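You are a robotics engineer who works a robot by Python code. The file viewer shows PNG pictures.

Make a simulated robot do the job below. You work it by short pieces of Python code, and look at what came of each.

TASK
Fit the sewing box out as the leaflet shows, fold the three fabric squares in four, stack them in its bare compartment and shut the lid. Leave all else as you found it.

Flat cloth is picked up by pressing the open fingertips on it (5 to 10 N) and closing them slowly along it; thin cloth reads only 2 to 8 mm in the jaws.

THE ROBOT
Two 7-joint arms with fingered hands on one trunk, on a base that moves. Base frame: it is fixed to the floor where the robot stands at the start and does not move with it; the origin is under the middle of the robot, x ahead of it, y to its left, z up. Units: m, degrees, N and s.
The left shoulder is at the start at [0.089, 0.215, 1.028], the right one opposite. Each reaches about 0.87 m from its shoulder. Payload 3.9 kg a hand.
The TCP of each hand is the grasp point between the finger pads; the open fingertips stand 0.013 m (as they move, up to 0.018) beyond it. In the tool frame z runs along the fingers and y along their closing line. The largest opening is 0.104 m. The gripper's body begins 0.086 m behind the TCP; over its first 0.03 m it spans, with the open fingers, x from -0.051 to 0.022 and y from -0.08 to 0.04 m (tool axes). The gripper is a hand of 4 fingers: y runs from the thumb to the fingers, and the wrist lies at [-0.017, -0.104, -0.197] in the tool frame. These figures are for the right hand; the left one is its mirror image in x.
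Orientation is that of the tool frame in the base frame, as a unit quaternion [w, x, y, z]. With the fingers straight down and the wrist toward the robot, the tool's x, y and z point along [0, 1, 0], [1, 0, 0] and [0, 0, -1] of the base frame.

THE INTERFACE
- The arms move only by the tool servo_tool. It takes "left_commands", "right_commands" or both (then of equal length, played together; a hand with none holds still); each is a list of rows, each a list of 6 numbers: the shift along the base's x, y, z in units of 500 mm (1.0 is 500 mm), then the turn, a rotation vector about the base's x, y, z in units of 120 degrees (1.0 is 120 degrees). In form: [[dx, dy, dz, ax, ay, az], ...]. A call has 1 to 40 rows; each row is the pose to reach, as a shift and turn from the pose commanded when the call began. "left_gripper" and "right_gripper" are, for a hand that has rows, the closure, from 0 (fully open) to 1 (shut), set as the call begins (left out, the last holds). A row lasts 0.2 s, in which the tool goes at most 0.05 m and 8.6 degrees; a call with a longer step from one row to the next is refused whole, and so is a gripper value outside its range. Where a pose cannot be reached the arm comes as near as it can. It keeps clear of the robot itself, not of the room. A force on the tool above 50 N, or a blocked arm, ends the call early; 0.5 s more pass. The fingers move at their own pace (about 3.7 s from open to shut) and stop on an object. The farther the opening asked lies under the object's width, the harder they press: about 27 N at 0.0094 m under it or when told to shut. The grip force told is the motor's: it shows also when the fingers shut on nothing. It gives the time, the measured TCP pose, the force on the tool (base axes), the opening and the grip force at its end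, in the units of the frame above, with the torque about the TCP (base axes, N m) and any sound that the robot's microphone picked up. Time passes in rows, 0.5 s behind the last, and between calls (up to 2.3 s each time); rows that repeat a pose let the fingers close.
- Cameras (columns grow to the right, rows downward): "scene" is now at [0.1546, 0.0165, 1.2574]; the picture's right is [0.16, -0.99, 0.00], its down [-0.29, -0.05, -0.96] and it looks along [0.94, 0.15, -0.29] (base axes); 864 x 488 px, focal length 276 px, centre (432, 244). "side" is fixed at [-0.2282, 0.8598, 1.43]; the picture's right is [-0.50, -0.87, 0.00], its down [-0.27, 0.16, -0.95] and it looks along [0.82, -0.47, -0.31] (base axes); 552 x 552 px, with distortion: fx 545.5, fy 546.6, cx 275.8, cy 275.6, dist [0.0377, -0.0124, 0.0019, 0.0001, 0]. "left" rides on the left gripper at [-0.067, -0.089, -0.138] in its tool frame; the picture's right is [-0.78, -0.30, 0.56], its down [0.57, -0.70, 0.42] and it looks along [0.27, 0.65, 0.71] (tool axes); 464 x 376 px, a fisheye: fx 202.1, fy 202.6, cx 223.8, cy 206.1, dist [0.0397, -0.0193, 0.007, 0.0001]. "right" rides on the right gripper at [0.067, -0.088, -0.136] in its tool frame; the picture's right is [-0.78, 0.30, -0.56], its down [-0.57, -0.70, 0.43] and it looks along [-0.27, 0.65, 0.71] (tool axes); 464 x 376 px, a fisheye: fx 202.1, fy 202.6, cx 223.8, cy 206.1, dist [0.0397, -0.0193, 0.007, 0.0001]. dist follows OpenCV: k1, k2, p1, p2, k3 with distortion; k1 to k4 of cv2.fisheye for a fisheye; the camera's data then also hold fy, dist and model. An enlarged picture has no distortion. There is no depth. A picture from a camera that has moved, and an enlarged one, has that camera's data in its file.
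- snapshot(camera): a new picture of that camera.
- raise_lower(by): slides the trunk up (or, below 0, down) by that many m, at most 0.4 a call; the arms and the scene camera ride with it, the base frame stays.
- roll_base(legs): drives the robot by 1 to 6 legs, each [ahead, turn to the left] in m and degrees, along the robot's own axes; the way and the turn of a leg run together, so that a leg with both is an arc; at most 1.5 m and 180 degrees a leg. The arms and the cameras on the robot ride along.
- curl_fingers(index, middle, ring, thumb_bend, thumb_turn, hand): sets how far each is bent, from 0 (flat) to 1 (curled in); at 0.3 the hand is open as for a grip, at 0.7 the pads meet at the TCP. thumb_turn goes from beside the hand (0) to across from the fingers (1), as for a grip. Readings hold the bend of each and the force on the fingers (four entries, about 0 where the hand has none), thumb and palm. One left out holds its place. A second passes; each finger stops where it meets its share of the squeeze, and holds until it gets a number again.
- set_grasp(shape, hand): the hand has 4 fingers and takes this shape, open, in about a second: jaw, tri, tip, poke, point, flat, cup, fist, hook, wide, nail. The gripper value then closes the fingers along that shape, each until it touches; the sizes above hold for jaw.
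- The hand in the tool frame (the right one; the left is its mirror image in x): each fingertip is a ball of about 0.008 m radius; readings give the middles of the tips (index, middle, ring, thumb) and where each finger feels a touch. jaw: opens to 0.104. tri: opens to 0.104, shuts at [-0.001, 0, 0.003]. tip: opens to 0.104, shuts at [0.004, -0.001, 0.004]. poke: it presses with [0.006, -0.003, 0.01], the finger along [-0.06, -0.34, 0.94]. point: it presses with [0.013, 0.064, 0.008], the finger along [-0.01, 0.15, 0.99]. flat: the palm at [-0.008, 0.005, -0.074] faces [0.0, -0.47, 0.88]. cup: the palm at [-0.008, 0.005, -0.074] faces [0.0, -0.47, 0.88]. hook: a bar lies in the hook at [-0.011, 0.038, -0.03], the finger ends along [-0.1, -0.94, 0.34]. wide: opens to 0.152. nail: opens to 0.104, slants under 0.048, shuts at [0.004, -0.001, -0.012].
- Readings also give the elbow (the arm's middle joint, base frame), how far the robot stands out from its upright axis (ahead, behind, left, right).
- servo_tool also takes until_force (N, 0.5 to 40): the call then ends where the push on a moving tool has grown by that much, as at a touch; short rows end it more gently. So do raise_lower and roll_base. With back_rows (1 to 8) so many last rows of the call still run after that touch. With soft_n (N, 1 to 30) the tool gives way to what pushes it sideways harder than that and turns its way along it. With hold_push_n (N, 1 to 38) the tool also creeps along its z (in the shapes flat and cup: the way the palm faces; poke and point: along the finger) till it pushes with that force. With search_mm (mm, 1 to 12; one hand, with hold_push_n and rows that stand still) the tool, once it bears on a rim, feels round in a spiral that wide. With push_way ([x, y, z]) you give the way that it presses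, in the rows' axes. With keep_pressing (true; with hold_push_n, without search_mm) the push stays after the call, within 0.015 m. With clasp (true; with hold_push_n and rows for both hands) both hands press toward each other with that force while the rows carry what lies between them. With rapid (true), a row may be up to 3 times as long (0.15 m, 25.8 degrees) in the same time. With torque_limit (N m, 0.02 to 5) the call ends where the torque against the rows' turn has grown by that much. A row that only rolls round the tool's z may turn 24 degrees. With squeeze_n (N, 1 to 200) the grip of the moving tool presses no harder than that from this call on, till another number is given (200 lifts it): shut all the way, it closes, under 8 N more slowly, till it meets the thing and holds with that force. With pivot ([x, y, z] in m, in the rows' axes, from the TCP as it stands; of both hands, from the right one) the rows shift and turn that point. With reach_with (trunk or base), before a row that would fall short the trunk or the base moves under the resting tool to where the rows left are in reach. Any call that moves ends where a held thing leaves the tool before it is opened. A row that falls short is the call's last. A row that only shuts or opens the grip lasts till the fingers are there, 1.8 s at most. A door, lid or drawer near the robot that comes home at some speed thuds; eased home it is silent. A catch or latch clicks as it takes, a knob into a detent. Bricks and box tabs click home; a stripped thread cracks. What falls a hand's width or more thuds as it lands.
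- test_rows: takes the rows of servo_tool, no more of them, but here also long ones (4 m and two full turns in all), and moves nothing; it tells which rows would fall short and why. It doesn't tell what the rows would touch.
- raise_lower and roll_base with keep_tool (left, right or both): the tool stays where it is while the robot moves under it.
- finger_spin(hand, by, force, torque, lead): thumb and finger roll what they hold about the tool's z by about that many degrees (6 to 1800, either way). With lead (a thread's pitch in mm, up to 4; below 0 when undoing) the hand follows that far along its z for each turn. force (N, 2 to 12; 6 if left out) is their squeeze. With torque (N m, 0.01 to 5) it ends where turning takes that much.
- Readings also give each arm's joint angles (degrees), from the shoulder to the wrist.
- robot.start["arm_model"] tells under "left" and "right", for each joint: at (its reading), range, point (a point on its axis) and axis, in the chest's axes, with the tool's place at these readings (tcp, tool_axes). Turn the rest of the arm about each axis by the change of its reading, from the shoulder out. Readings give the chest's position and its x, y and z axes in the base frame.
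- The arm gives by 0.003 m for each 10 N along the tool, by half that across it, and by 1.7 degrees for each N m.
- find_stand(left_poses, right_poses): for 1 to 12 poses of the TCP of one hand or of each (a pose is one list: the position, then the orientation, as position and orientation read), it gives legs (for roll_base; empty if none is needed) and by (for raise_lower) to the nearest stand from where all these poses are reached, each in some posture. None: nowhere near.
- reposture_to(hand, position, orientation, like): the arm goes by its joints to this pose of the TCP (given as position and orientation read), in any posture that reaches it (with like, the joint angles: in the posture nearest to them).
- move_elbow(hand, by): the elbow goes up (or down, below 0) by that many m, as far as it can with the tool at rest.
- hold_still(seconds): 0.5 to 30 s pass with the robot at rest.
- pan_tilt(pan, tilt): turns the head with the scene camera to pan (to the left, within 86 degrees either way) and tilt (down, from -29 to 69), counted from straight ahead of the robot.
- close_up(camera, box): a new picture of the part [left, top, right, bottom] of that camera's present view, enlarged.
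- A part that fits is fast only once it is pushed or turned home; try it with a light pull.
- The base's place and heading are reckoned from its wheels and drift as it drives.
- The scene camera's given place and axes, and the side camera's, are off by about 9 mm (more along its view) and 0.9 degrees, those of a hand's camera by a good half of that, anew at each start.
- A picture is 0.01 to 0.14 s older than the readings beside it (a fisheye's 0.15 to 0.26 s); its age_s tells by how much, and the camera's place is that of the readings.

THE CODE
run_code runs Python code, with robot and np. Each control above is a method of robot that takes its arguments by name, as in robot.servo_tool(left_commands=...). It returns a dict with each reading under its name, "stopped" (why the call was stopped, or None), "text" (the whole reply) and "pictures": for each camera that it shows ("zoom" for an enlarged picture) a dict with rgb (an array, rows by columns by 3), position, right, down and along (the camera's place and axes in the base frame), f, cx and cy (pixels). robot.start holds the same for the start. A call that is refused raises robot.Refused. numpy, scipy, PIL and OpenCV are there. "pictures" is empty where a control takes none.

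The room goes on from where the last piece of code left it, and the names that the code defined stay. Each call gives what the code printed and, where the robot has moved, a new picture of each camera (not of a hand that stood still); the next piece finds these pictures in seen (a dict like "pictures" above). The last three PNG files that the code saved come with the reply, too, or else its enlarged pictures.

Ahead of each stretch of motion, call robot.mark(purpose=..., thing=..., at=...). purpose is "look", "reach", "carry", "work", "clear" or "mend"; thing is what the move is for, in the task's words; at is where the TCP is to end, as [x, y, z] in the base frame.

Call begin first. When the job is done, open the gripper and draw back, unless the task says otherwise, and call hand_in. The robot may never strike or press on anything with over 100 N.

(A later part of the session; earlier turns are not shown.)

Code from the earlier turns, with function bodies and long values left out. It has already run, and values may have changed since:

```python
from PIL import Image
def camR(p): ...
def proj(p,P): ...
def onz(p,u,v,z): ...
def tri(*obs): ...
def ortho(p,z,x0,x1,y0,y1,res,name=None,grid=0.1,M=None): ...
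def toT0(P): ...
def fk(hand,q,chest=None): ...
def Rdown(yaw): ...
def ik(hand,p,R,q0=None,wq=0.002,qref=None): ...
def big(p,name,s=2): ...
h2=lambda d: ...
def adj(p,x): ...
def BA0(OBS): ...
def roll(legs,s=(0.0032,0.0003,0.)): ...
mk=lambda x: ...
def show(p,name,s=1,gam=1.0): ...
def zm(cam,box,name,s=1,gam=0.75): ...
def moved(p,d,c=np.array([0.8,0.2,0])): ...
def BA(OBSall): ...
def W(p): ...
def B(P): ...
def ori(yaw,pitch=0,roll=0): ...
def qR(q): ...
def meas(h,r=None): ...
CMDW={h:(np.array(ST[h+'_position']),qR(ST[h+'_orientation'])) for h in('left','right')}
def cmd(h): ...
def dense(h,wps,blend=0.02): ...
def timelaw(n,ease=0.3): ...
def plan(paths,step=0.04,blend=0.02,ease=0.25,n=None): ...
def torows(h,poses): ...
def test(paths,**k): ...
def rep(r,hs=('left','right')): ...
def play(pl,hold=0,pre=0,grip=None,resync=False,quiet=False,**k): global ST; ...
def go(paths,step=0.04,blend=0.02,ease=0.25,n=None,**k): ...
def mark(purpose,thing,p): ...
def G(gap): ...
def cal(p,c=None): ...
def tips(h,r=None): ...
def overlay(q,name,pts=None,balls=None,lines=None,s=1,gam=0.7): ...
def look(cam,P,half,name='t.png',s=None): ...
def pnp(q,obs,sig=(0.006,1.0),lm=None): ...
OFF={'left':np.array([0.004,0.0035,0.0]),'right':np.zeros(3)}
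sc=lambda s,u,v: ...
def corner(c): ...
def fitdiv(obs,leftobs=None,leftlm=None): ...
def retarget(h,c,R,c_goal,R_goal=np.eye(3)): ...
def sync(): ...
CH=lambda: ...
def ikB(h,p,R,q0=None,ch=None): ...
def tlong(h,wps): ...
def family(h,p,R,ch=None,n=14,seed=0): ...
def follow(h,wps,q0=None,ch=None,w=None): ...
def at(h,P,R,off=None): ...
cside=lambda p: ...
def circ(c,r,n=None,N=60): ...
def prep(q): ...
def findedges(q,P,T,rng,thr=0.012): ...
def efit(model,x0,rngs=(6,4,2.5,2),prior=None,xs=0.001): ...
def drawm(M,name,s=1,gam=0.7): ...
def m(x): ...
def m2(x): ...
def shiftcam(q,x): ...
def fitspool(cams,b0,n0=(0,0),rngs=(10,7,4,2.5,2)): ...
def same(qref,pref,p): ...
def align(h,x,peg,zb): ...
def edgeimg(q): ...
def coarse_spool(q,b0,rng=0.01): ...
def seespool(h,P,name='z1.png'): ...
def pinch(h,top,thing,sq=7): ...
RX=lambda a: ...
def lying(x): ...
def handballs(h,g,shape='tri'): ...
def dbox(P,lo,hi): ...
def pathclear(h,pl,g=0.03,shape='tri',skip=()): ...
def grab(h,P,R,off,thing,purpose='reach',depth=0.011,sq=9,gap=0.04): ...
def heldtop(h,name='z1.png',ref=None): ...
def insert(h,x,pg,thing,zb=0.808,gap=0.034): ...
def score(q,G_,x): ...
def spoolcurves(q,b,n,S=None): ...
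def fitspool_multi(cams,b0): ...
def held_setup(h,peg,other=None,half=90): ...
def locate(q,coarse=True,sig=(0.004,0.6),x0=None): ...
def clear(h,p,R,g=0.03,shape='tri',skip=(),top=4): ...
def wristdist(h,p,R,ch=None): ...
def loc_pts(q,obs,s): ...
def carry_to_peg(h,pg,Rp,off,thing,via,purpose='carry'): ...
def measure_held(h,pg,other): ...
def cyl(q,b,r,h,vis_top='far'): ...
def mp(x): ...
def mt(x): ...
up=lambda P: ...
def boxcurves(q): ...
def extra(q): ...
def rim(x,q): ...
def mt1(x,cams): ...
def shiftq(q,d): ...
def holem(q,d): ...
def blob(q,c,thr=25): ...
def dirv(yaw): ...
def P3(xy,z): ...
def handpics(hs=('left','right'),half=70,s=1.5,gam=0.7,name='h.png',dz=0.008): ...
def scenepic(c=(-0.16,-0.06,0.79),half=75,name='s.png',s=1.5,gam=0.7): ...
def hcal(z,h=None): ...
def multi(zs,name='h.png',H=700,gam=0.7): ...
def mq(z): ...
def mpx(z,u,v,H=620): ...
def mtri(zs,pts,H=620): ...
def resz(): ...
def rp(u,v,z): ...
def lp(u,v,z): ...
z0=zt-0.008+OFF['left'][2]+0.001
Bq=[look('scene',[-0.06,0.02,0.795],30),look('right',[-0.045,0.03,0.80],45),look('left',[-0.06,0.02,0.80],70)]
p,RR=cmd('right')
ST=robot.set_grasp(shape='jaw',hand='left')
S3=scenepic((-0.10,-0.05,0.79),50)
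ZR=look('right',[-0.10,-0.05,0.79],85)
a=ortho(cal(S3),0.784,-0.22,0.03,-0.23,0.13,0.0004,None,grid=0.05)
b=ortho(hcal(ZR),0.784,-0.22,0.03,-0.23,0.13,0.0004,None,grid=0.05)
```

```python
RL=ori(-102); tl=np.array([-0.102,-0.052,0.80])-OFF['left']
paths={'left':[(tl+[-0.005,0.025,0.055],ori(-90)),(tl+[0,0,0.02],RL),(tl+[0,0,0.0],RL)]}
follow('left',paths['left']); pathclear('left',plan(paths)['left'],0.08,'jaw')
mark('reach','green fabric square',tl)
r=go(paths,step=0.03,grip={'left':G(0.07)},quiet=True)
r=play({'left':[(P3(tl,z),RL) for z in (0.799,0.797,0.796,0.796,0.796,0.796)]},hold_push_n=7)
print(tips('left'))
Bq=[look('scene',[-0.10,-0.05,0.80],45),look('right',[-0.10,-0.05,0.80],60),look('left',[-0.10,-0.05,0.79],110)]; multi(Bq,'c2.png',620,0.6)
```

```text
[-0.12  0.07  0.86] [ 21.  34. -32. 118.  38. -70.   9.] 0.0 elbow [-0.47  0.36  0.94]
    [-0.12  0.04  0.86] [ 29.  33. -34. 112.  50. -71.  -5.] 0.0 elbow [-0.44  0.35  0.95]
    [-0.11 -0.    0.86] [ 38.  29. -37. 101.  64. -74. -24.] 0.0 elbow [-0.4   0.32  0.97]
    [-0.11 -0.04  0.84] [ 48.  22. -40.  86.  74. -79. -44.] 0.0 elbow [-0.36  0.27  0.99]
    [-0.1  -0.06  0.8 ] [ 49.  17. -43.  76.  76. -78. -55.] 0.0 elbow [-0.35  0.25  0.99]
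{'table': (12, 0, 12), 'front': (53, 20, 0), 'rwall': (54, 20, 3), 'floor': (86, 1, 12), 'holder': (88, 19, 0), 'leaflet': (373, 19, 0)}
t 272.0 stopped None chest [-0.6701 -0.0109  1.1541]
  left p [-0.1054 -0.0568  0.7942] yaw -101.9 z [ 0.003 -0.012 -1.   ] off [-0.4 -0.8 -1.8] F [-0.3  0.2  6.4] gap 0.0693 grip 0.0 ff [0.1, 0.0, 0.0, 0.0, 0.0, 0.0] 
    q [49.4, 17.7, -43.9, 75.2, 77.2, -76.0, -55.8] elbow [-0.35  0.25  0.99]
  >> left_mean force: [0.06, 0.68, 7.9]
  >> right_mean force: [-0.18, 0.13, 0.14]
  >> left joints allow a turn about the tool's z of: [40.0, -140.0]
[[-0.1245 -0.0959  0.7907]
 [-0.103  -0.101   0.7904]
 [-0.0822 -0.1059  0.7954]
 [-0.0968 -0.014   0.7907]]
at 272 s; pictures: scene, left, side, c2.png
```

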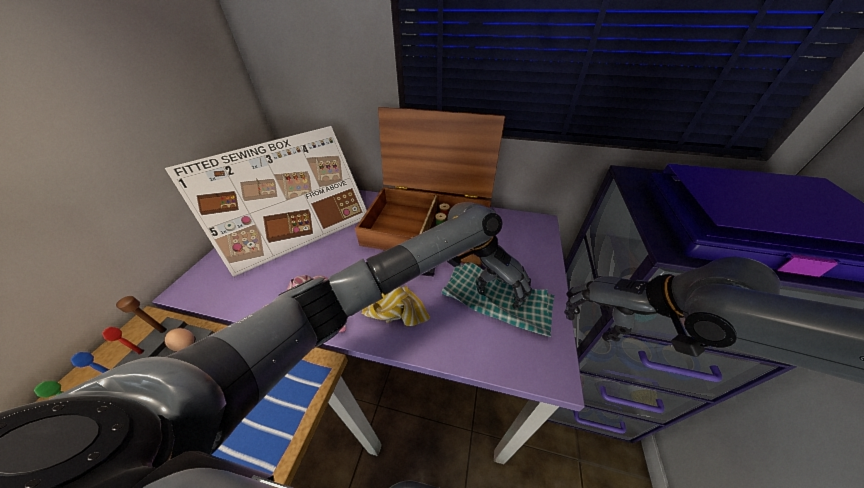

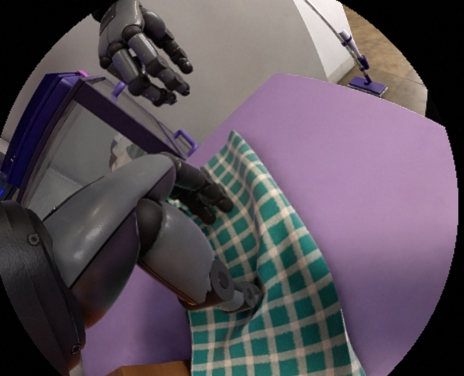

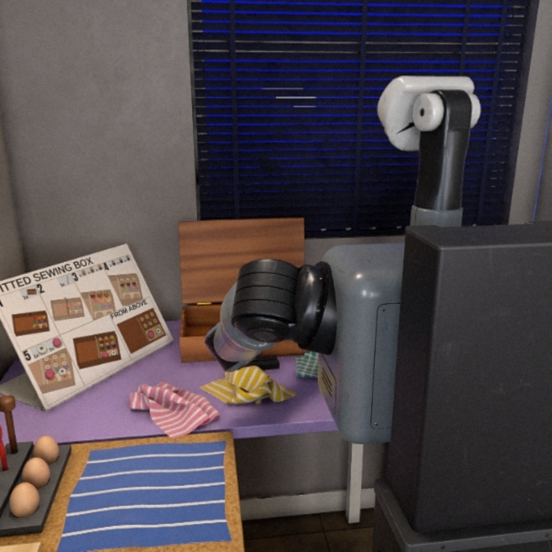

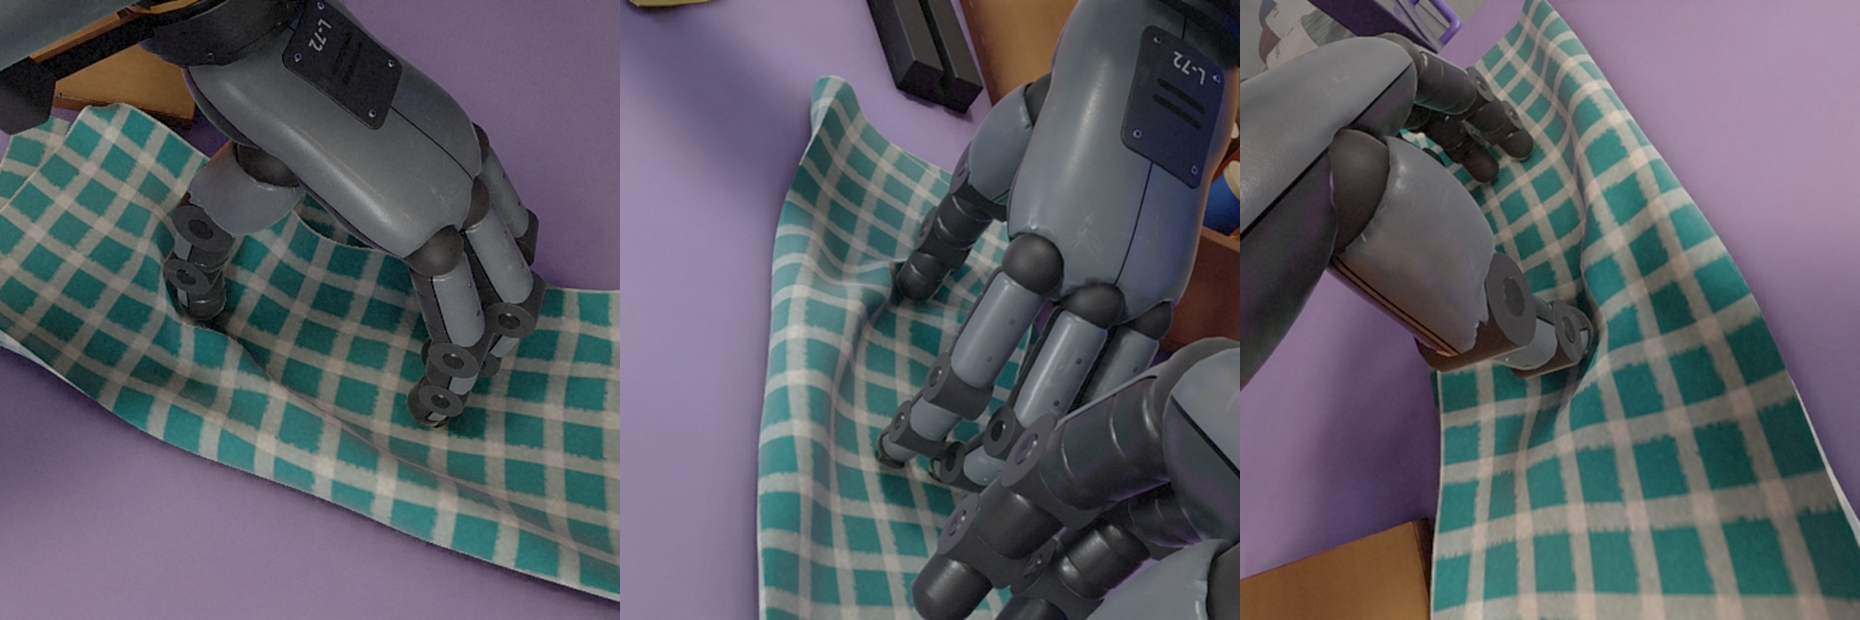

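```python
p,RL=cmd('left'); mark('work','green fabric square',p)
r=play({'left':[(p,RL)]*6},grip={'left':G(0.035)},hold_push_n=7)
Bq=[look('scene',[-0.10,-0.05,0.80],55),look('right',[-0.10,-0.05,0.80],70),look('left',[-0.10,-0.05,0.79],110)]; multi(Bq,'c2.png',620,0.6)
```

```text
t 274.2 stopped None chest [-0.6708 -0.0107  1.1545]
  left p [-0.1057 -0.0578  0.7936] yaw -101.9 z [ 0.003 -0.006 -1.   ] off [-0.7 -1.8 -2.4] F [-1.4 -0.5 10.1] gap 0.0185 grip 0.9 ff [0.0, 0.1, 0.1, 0.0, 0.0, 0.1] 
    q [49.6, 17.5, -44.1, 74.7, 77.1, -76.0, -55.7] elbow [-0.35  0.25  0.99]
  >> left_mean force: [-0.71, -0.83, 6.39]
  >> right_mean force: [-0.2, 0.16, 0.13]
  >> left joints allow a turn about the tool's z of: [40.0, -140.0]
at 274 s; pictures: scene, left, side, c2.png
```

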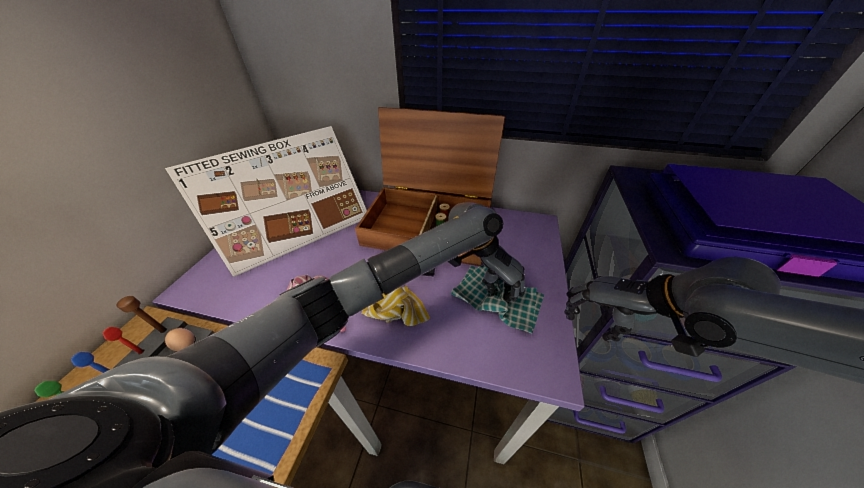

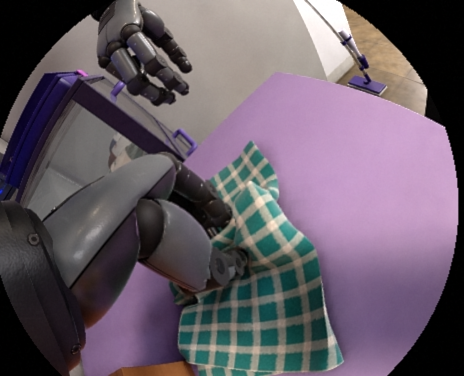

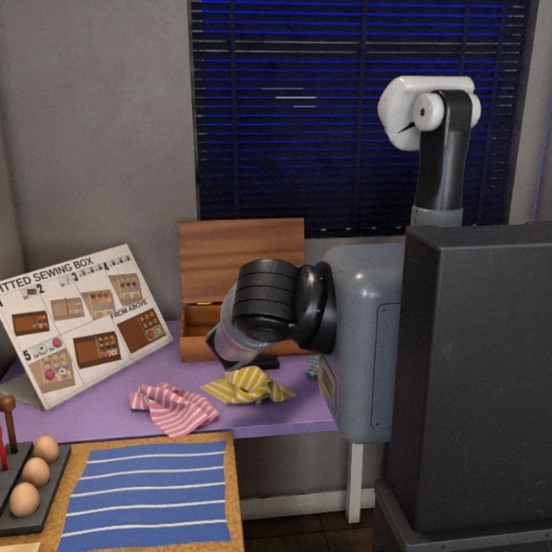

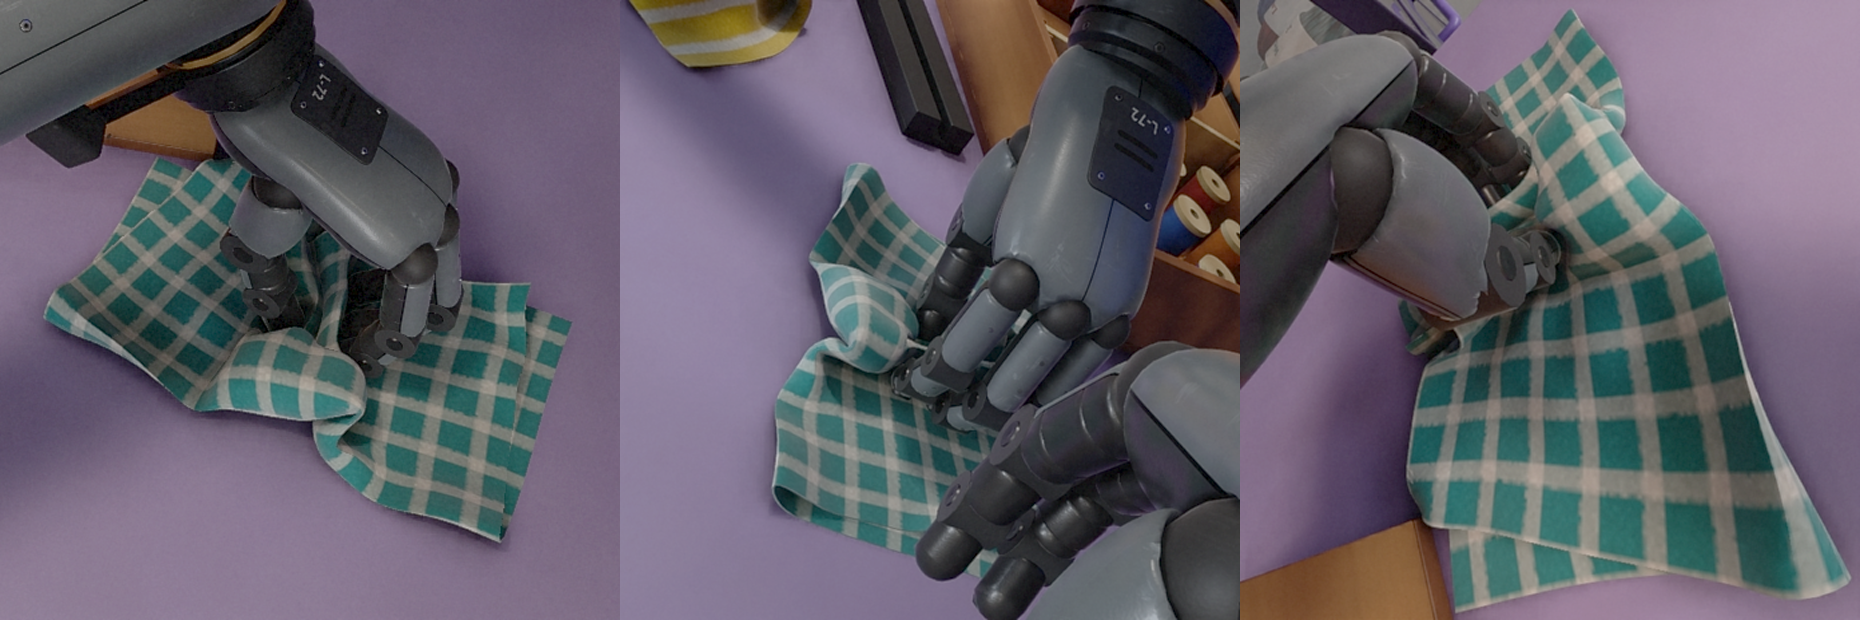

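```python
p,RL=cmd('left')
r=play({'left':[(p,RL)]*4},grip={'left':1},hold_push_n=7,squeeze_n=18)
print(ST['left_fingertips'])
mark('work','green fabric square',p+[0,0,0.11])
r=go({'left':[(p+[0,0,0.11],RL)]},step=0.016); resz()
c0=cmd('left')[0]-[0,0,0.03]
Bq=[look('scene',c0,55),look('right',c0,80),look('left',c0,110)]; multi(Bq,'c2.png',620,0.6)
```

```text
t 275.7 stopped None chest [-0.6705 -0.0108  1.1544]
  left p [-0.1055 -0.0577  0.7935] yaw -101.9 z [ 0.001 -0.006 -1.   ] off [-0.5 -1.7 -2.5] F [ 0.2 -0.5  8.2] gap 0.0086 grip 18.2 ff [0.0, 0.1, 0.1, 0.1, 0.0, 0.0] 
    q [49.6, 17.5, -44.1, 74.7, 77.1, -76.0, -55.7] elbow [-0.35  0.25  0.99]
  >> left_mean force: [-0.84, -0.33, 6.94]
  >> right_mean force: [-0.17, 0.25, 0.13]
  >> left joints allow a turn about the tool's z of: [40.0, -140.0]
[[-0.0074, 0.0104, 0.0036], [0.0114, 0.0105, 0.0036], [0.03, 0.0068, 0.0008], [-0.0003, -0.0063, 0.0003]]
  resync left was off [-0.0005 -0.0009 -0.0065]
t 277.9 stopped None chest [-0.6692 -0.0109  1.1542]
  left p [-0.1055 -0.0569  0.8995] yaw -101.9 z [ 0.  0. -1.] off [0. 0. 0.] F [-0.2 -0.4 -0.2] gap 0.0048 grip 18.4 ff [0.0, 0.1, 0.0, 0.0, 0.0, 0.0] 
    q [55.1, 20.9, -38.8, 83.8, 80.3, -84.9, -46.1] elbow [-0.34  0.26  1.02]
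  >> left joints allow a turn about the tool's z of: [60.0, -140.0]
at 279 s; pictures: scene, left, side, c2.png
```

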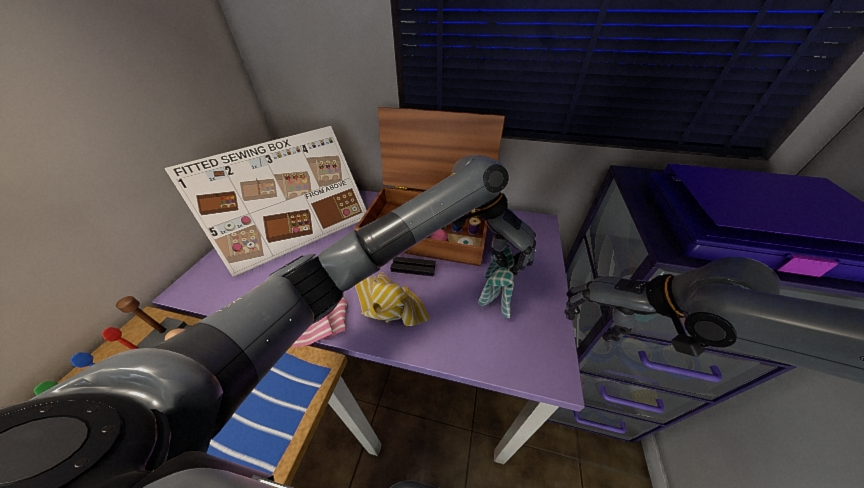

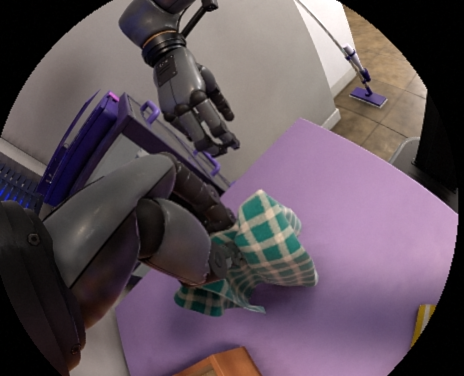

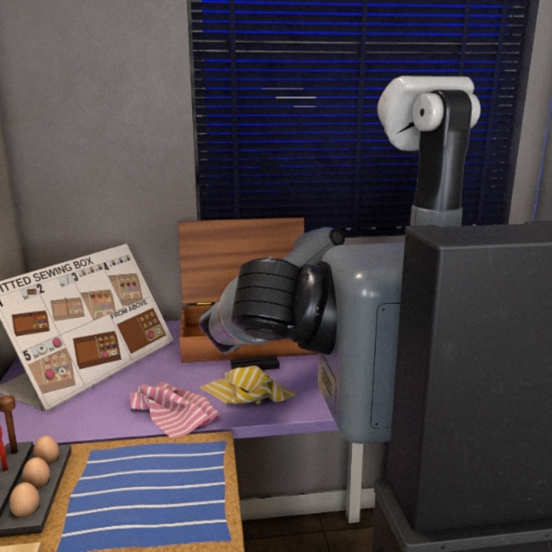

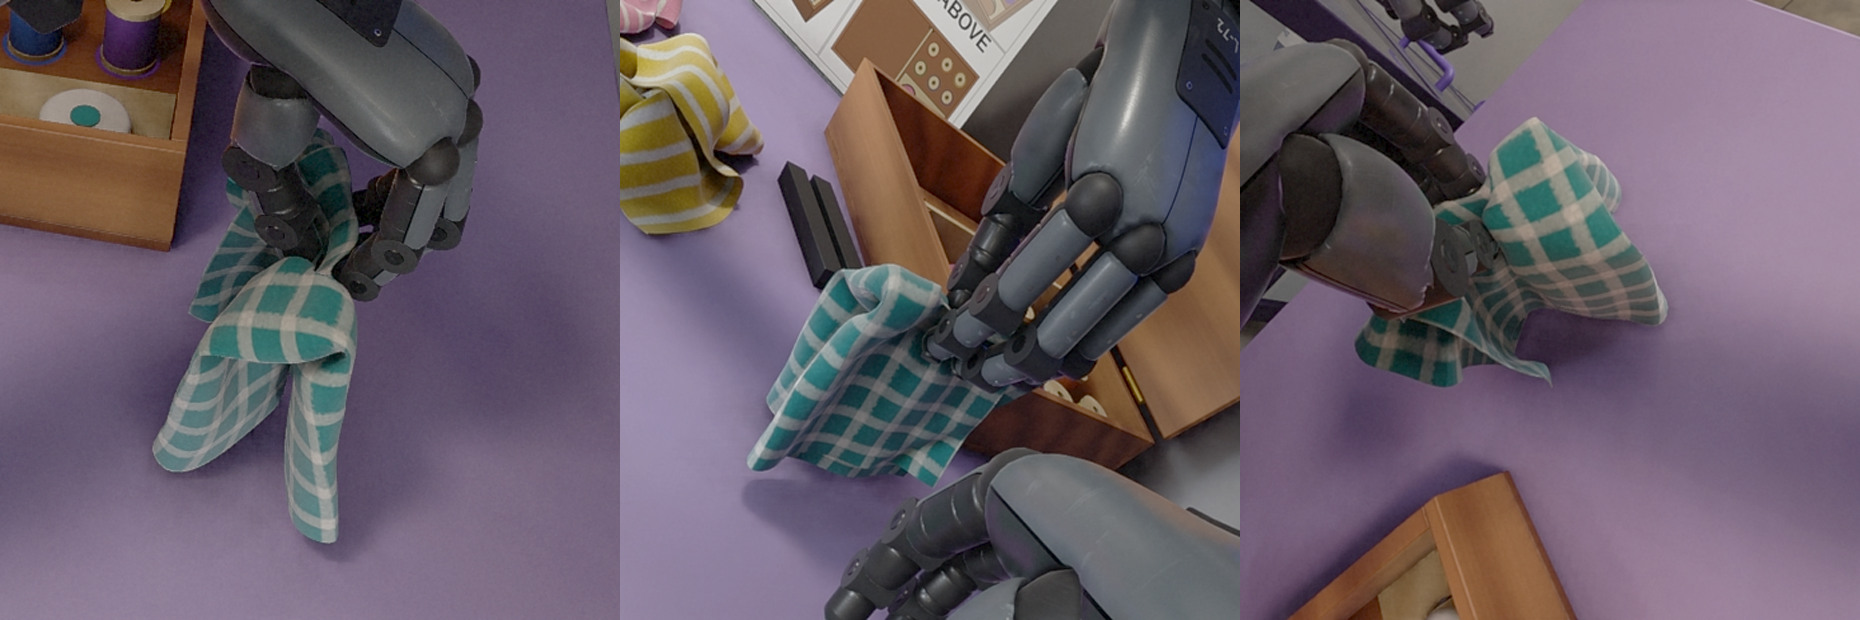

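```python
print('ends',mtri(Bq,[(170,470),(768,405),(1665,320)]), mtri(Bq,[(328,542),(755,468),(1618,200)]))
print('mushroom',mtri(Bq,[(352,345),(880,335),(1535,120)]))
RB=ori(0,32)
carry=[(np.array([-0.09,0.02,0.955]),ori(-80,6)),(np.array([-0.02,0.17,0.975]),ori(-35,18)),(np.array([0.09,0.262,0.97]),ori(-5,28)),(np.array([0.15,0.266,0.925]),RB)]
lay=[(np.array([0.158,0.266,0.875]),RB),(np.array([0.135,0.266,0.835]),ori(0,30)),(np.array([0.115,0.266,0.812]),ori(0,26))]
test({'left':carry+lay},blend=0.04); follow('left',carry+lay)
pathclear('left',[(p+OFF['left'],R) for p,R in plan({'left':carry+lay},step=0.01)['left']],0.005,'jaw')
print(clear('left',lay[-1][0]+OFF['left'],lay[-1][1],0.04,'jaw'))
```

```text
ends (array([-0.1322, -0.0103,  0.7806]), array([2.7, 0.9, 2.2])) (array([-0.1608, -0.0742,  0.7942]), array([5.5, 2.7, 4.4]))
mushroom (array([-0.1524, -0.0716,  0.9001]), array([5.6, 4.3, 4.2]))
25 rows: every row is in reach
left fingertips at the last pose, as now bent (base frame): [[1.079, 0.29, 0.812], [1.087, 0.307, 0.813], [1.088, 0.327, 0.813], [1.068, 0.303, 0.808]]
    [-0.1  -0.05  0.9 ] [ 55.  22. -38.  85.  80. -85. -45.] 0.0 elbow [-0.34  0.26  1.02]
    [-0.1  -0.02  0.93] [ 51.  27. -34.  92.  79. -83. -38.] 0.0 elbow [-0.35  0.29  1.01]
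    [-0.08  0.04  0.96] [ 43.  34. -25. 102.  74. -79. -24.] 0.0 elbow [-0.38  0.34  1.  ]
    [-0.05  0.11  0.97] [ 35.  38. -19. 107.  64. -71. -13.] 0.0 elbow [-0.42  0.37  0.99]
    [-0.01  0.18  0.97] [ 29.  38. -14. 108.  50. -65.   0.] 0.0 elbow [-0.44  0.38  0.97]
    [0.06 0.24 0.97] [ 31.  33. -13.  96.  29. -55.  12.] 0.0 elbow [-0.43  0.35  0.96]
    [0.14 0.27 0.93] [ 39.  23. -13.  70.   9. -37.  23.] 0.0 elbow [-0.39  0.3   0.97]
    [0.14 0.27 0.84] [ 36.  18. -13.  60.   3. -27.  25.] 0.0 elbow [-0.4   0.28  0.95]
    [0.12 0.27 0.81] [ 33.  19. -14.  63.   5. -30.  24.] 0.0 elbow [-0.41  0.28  0.94]
{'floor': (7, 0, 99), 'table': (15, 0, 99), 'front': (21, 10, 99), 'div': (42, 12, 95), 'lwall': (50, 19, 86), 'back': (50, 17, 83)}
{'floor': (-1, 0), 'table': (7, 0), 'front': (21, 10), 'div': (42, 12)}
at 279 s; pictures: scene, side
```

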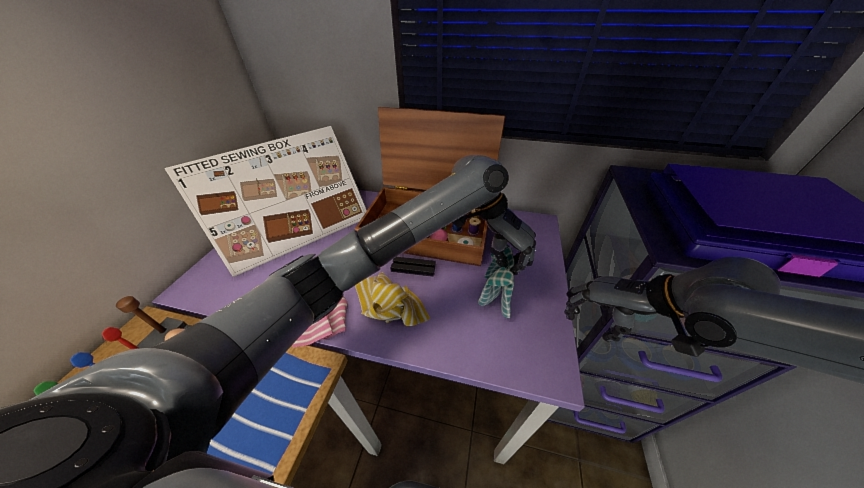

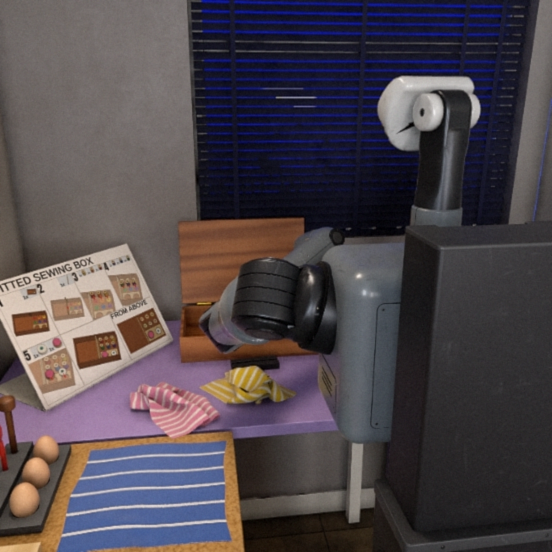

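```python
carry=[(np.array([-0.10,-0.03,0.96]),ori(-92,2)),(np.array([-0.07,0.08,0.988]),ori(-60,10)),(np.array([0.0,0.21,0.99]),ori(-25,20)),(np.array([0.10,0.266,0.985]),ori(-3,30)),(np.array([0.14,0.266,0.935]),RB)]
mark('carry','green fabric square',[0.115,0.266,0.815])
r=go({'left':carry},step=0.033,blend=0.04)
c0=cmd('left')[0]-[0,0,0.06]
Bq=[look('scene',c0,45),look('right',c0,45),look('left',c0,120)]; multi(Bq,'c2.png',620,0.6)
```

```text
t 284.8 stopped None chest [-0.6692 -0.0108  1.1542]
  left p [0.1399 0.2657 0.9346] yaw -0.2 z [ 0.529 -0.    -0.849] off [-0.1 -0.3 -0.4] F [-0.2 -0.8  0.3] gap 0.0048 grip 17.9 ff [0.0, 0.0, 0.1, 0.0, 0.1, 0.0] 
    q [38.2, 24.6, -15.1, 72.0, 8.1, -37.6, 26.1] elbow [-0.39  0.31  0.97]
  >> left joints allow a turn about the tool's z of: [80.0, -100.0]
at 285 s; pictures: scene, left, side, c2.png
```

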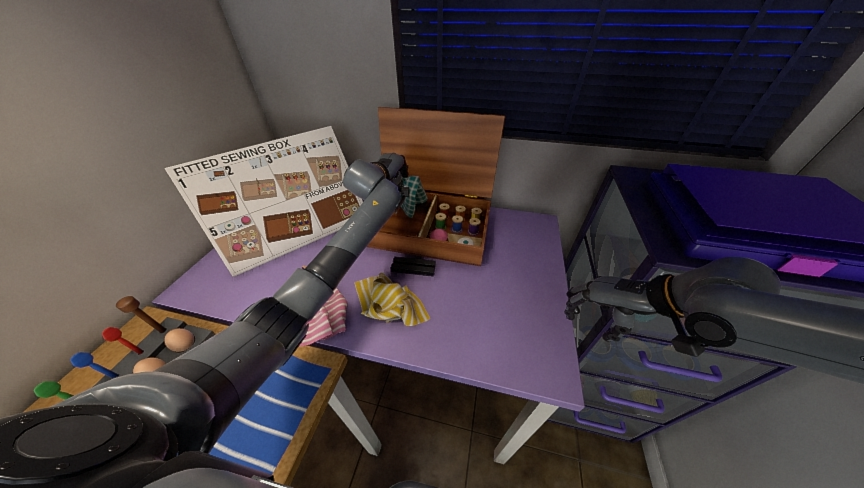

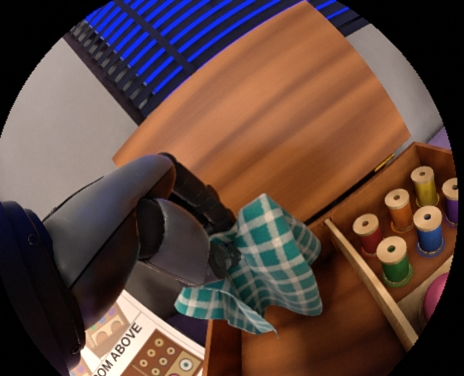

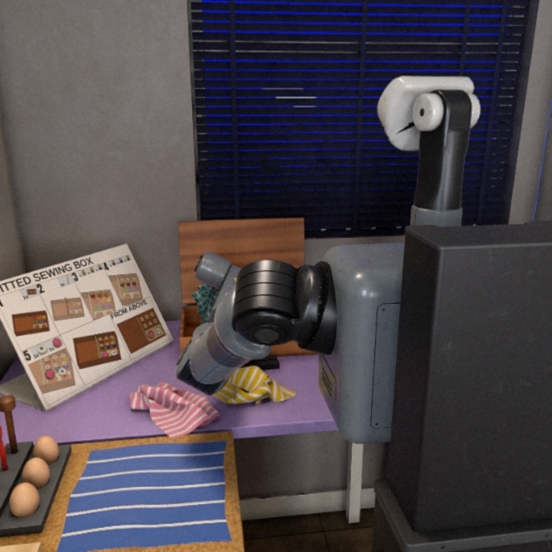

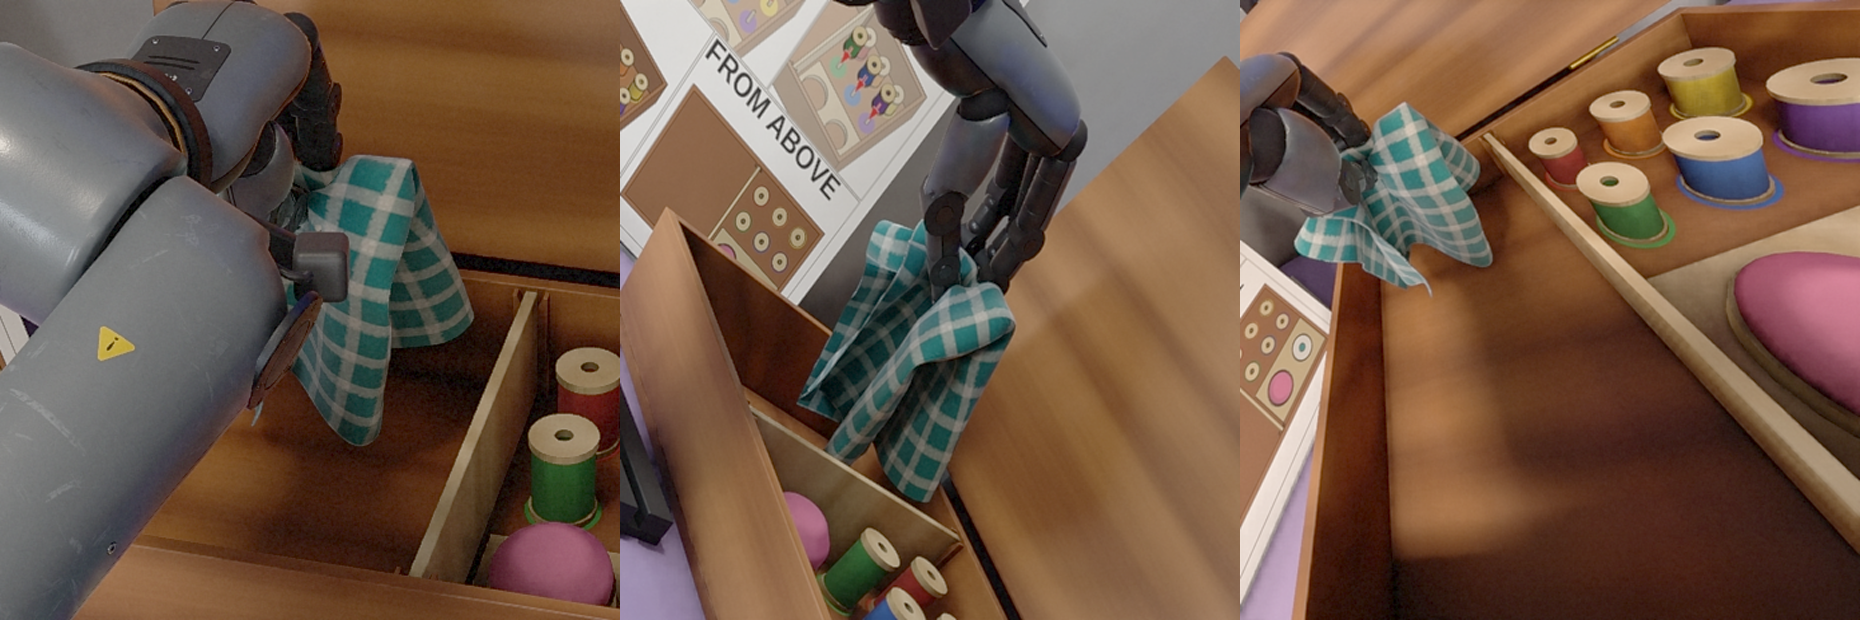

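```python
print('thumb crease end',mtri(Bq,[(362,443),(833,458),(1485,265)]))
print('finger crease end',mtri(Bq,[(472,318),(922,500),(1478,165)]))
print('thumb loose corner',mtri(Bq,[(253,425),(798,403),(1430,295)]))
print('ridge loose end',mtri(Bq,[None,(872,225),(1297,245)]))
print('mushroom',mtri(Bq,[(410,160),(1012,320),(1402,103)]))
z=look('left',cmd('left')[0]+[0.03,0.01,-0.05],75); show(z,'t.png',2,0.6)
```

```text
thumb crease end (array([0.1202, 0.2381, 0.8251]), array([4.7, 5.1, 1.5]))
finger crease end (array([0.183 , 0.2026, 0.8502]), array([1.5, 1.8, 0.3]))
thumb loose corner (array([0.1118, 0.2874, 0.8275]), array([1. , 1.9, 2.7]))
ridge loose end (array([0.1093, 0.3333, 0.9224]), array([4.7, 4.7]))
mushroom (array([0.1449, 0.2179, 0.9529]), array([1.3, 1.7, 0.6]))
at 285 s; pictures: t.png
```

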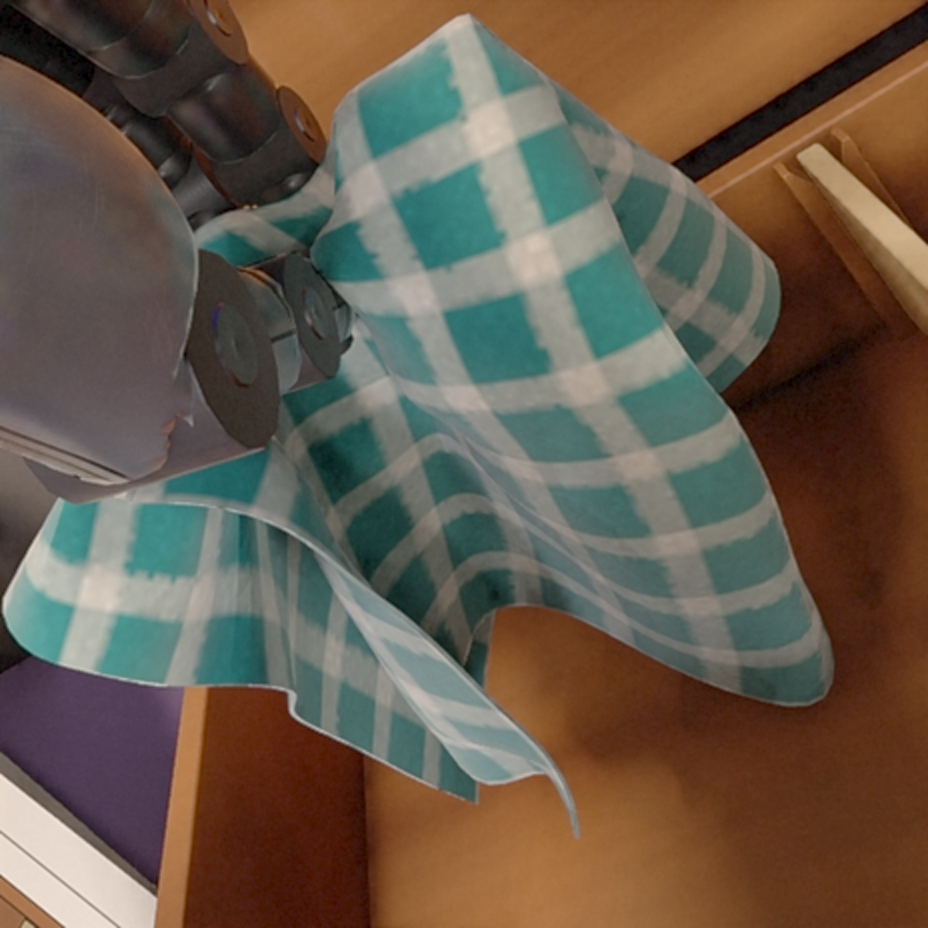

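```python
w1=[(np.array([0.095,0.27,0.93]),ori(0,12)),(np.array([0.066,0.271,0.908]),ori(0,-7)),(np.array([0.072,0.271,0.88]),ori(0,-8))]
w2=[(np.array([0.10,0.271,0.848]),ori(0,-5)),(np.array([0.122,0.271,0.818]),ori(0,-2))]
print(tlong('left',w1+w2)); follow('left',w1+w2)
pathclear('left',[(p+OFF['left'],R) for p,R in plan({'left':w1+w2},step=0.01)['left']],0.005,'jaw')
mark('carry','green fabric square',w2[-1][0])
r=go({'left':w1},step=0.025,blend=0.015)
c0=cmd('left')[0]-[0.02,0,0.04]
Bq=[look('scene',c0,45),look('right',c0,45),look('left',c0,100)]; multi(Bq,'c2.png',620,0.6)
```

```text
every row is in reach
    [0.14 0.27 0.93] [ 38.  25. -15.  73.   9. -40.  26.] 0.0 elbow [-0.39  0.31  0.97]
    [0.1  0.27 0.93] [ 42.  28. -16.  76.  22. -62.  20.] 0.0 elbow [-0.38  0.32  0.99]
    [0.07 0.27 0.91] [ 50.  28. -17.  66.  31. -78.  16.] 0.0 elbow [-0.35  0.31  1.02]
    [0.12 0.27 0.83] [ 58.  22. -23.  39.  32. -57.  12.] 0.0 elbow [-0.33  0.27  1.04]
    [0.12 0.27 0.82] [ 59.  21. -23.  34.  33. -53.  11.] 0.0 elbow [-0.32  0.26  1.05]
{'floor': (17, 13, 42), 'table': (25, 13, 42), 'lwall': (43, 6, 41), 'back': (50, 18, 41), 'front': (56, 0, 29), 'div': (77, 13, 30)}
t 288.0 stopped None chest [-0.6691 -0.0109  1.1542]
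  left p [0.0724 0.2722 0.8796] yaw -0.2 z [-0.139 -0.002 -0.99 ] off [ 0.4  1.2 -0.4] F [-0.1  0.1 -0.1] gap 0.0048 grip 18.3 ff [0.1, 0.0, 0.0, 0.0, 0.0, 0.1] 
    q [51.2, 27.2, -18.7, 60.4, 31.8, -75.6, 15.2] elbow [-0.35  0.3   1.02]
  >> left joints allow a turn about the tool's z of: [40.0, -70.0]
at 288 s; pictures: scene, left, side, c2.png
```

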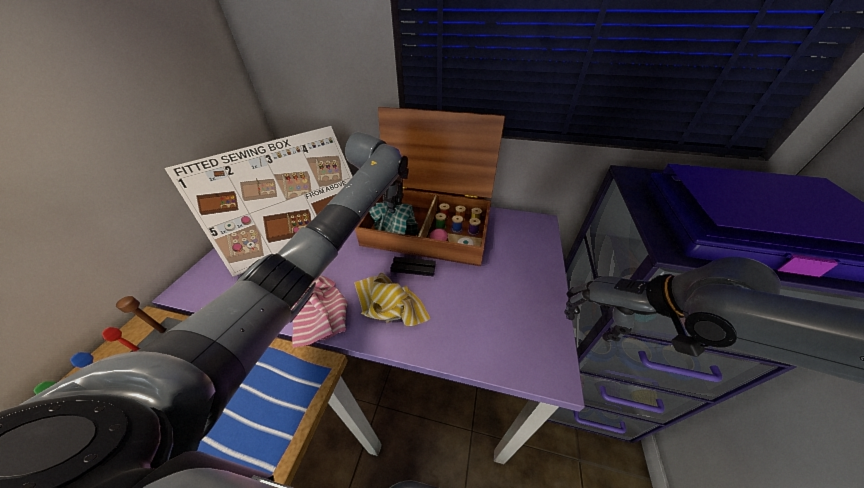

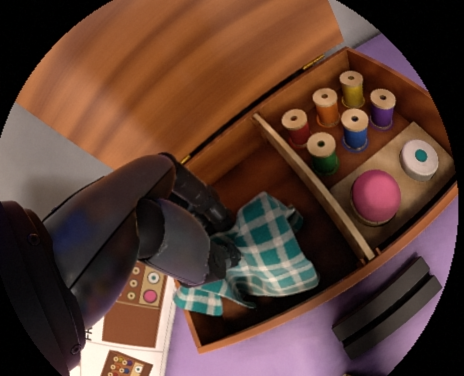

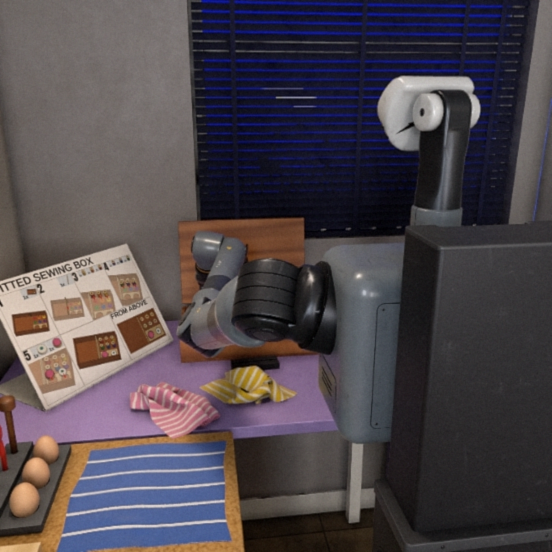

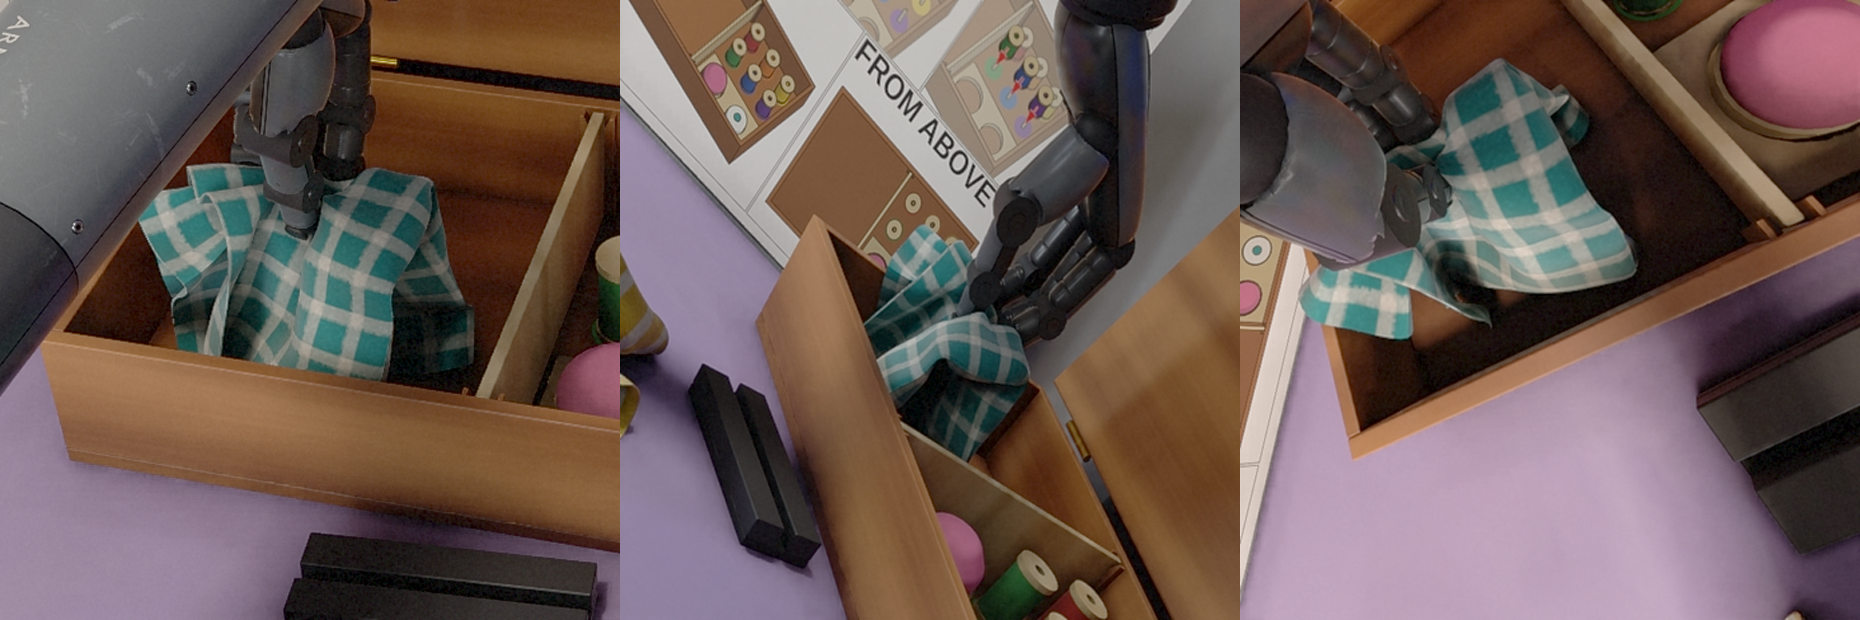

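```python
print('finger crease end',mtri(Bq,[(470,365),None,(1585,130)]))
w=[(np.array([0.105,0.271,0.87]),ori(0,-4)),(np.array([0.137,0.271,0.855]),ori(0,0)),(np.array([0.135,0.271,0.84]),ori(0,0))]
print(tlong('left',w))
r=go({'left':w},step=0.016,blend=0.01)
c0=cmd('left')[0]-[0.035,0,0.02]
Bq=[look('scene',c0,40),look('left',c0,100)]; multi(Bq,'c2.png',800,0.55)
```

```text
finger crease end (array([0.0812, 0.2118, 0.7947]), array([2.1, 2.1]))
every row is in reach
t 290.1 stopped None chest [-0.6693 -0.0108  1.1542]
  left p [0.1354 0.2713 0.8404] yaw 0.1 z [-0.001  0.003 -1.   ] off [0.4 0.3 0.4] F [-0.4 -0.4  0.1] gap 0.0048 grip 18.3 ff [0.0, 0.0, 0.0, 0.1, 0.1, 0.1] 
    q [62.1, 21.0, -23.3, 31.9, 33.0, -52.3, 10.1] elbow [-0.32  0.26  1.06]
  >> left joints allow a turn about the tool's z of: [10.0, -30.0]
at 290 s; pictures: scene, left, side, c2.png
```

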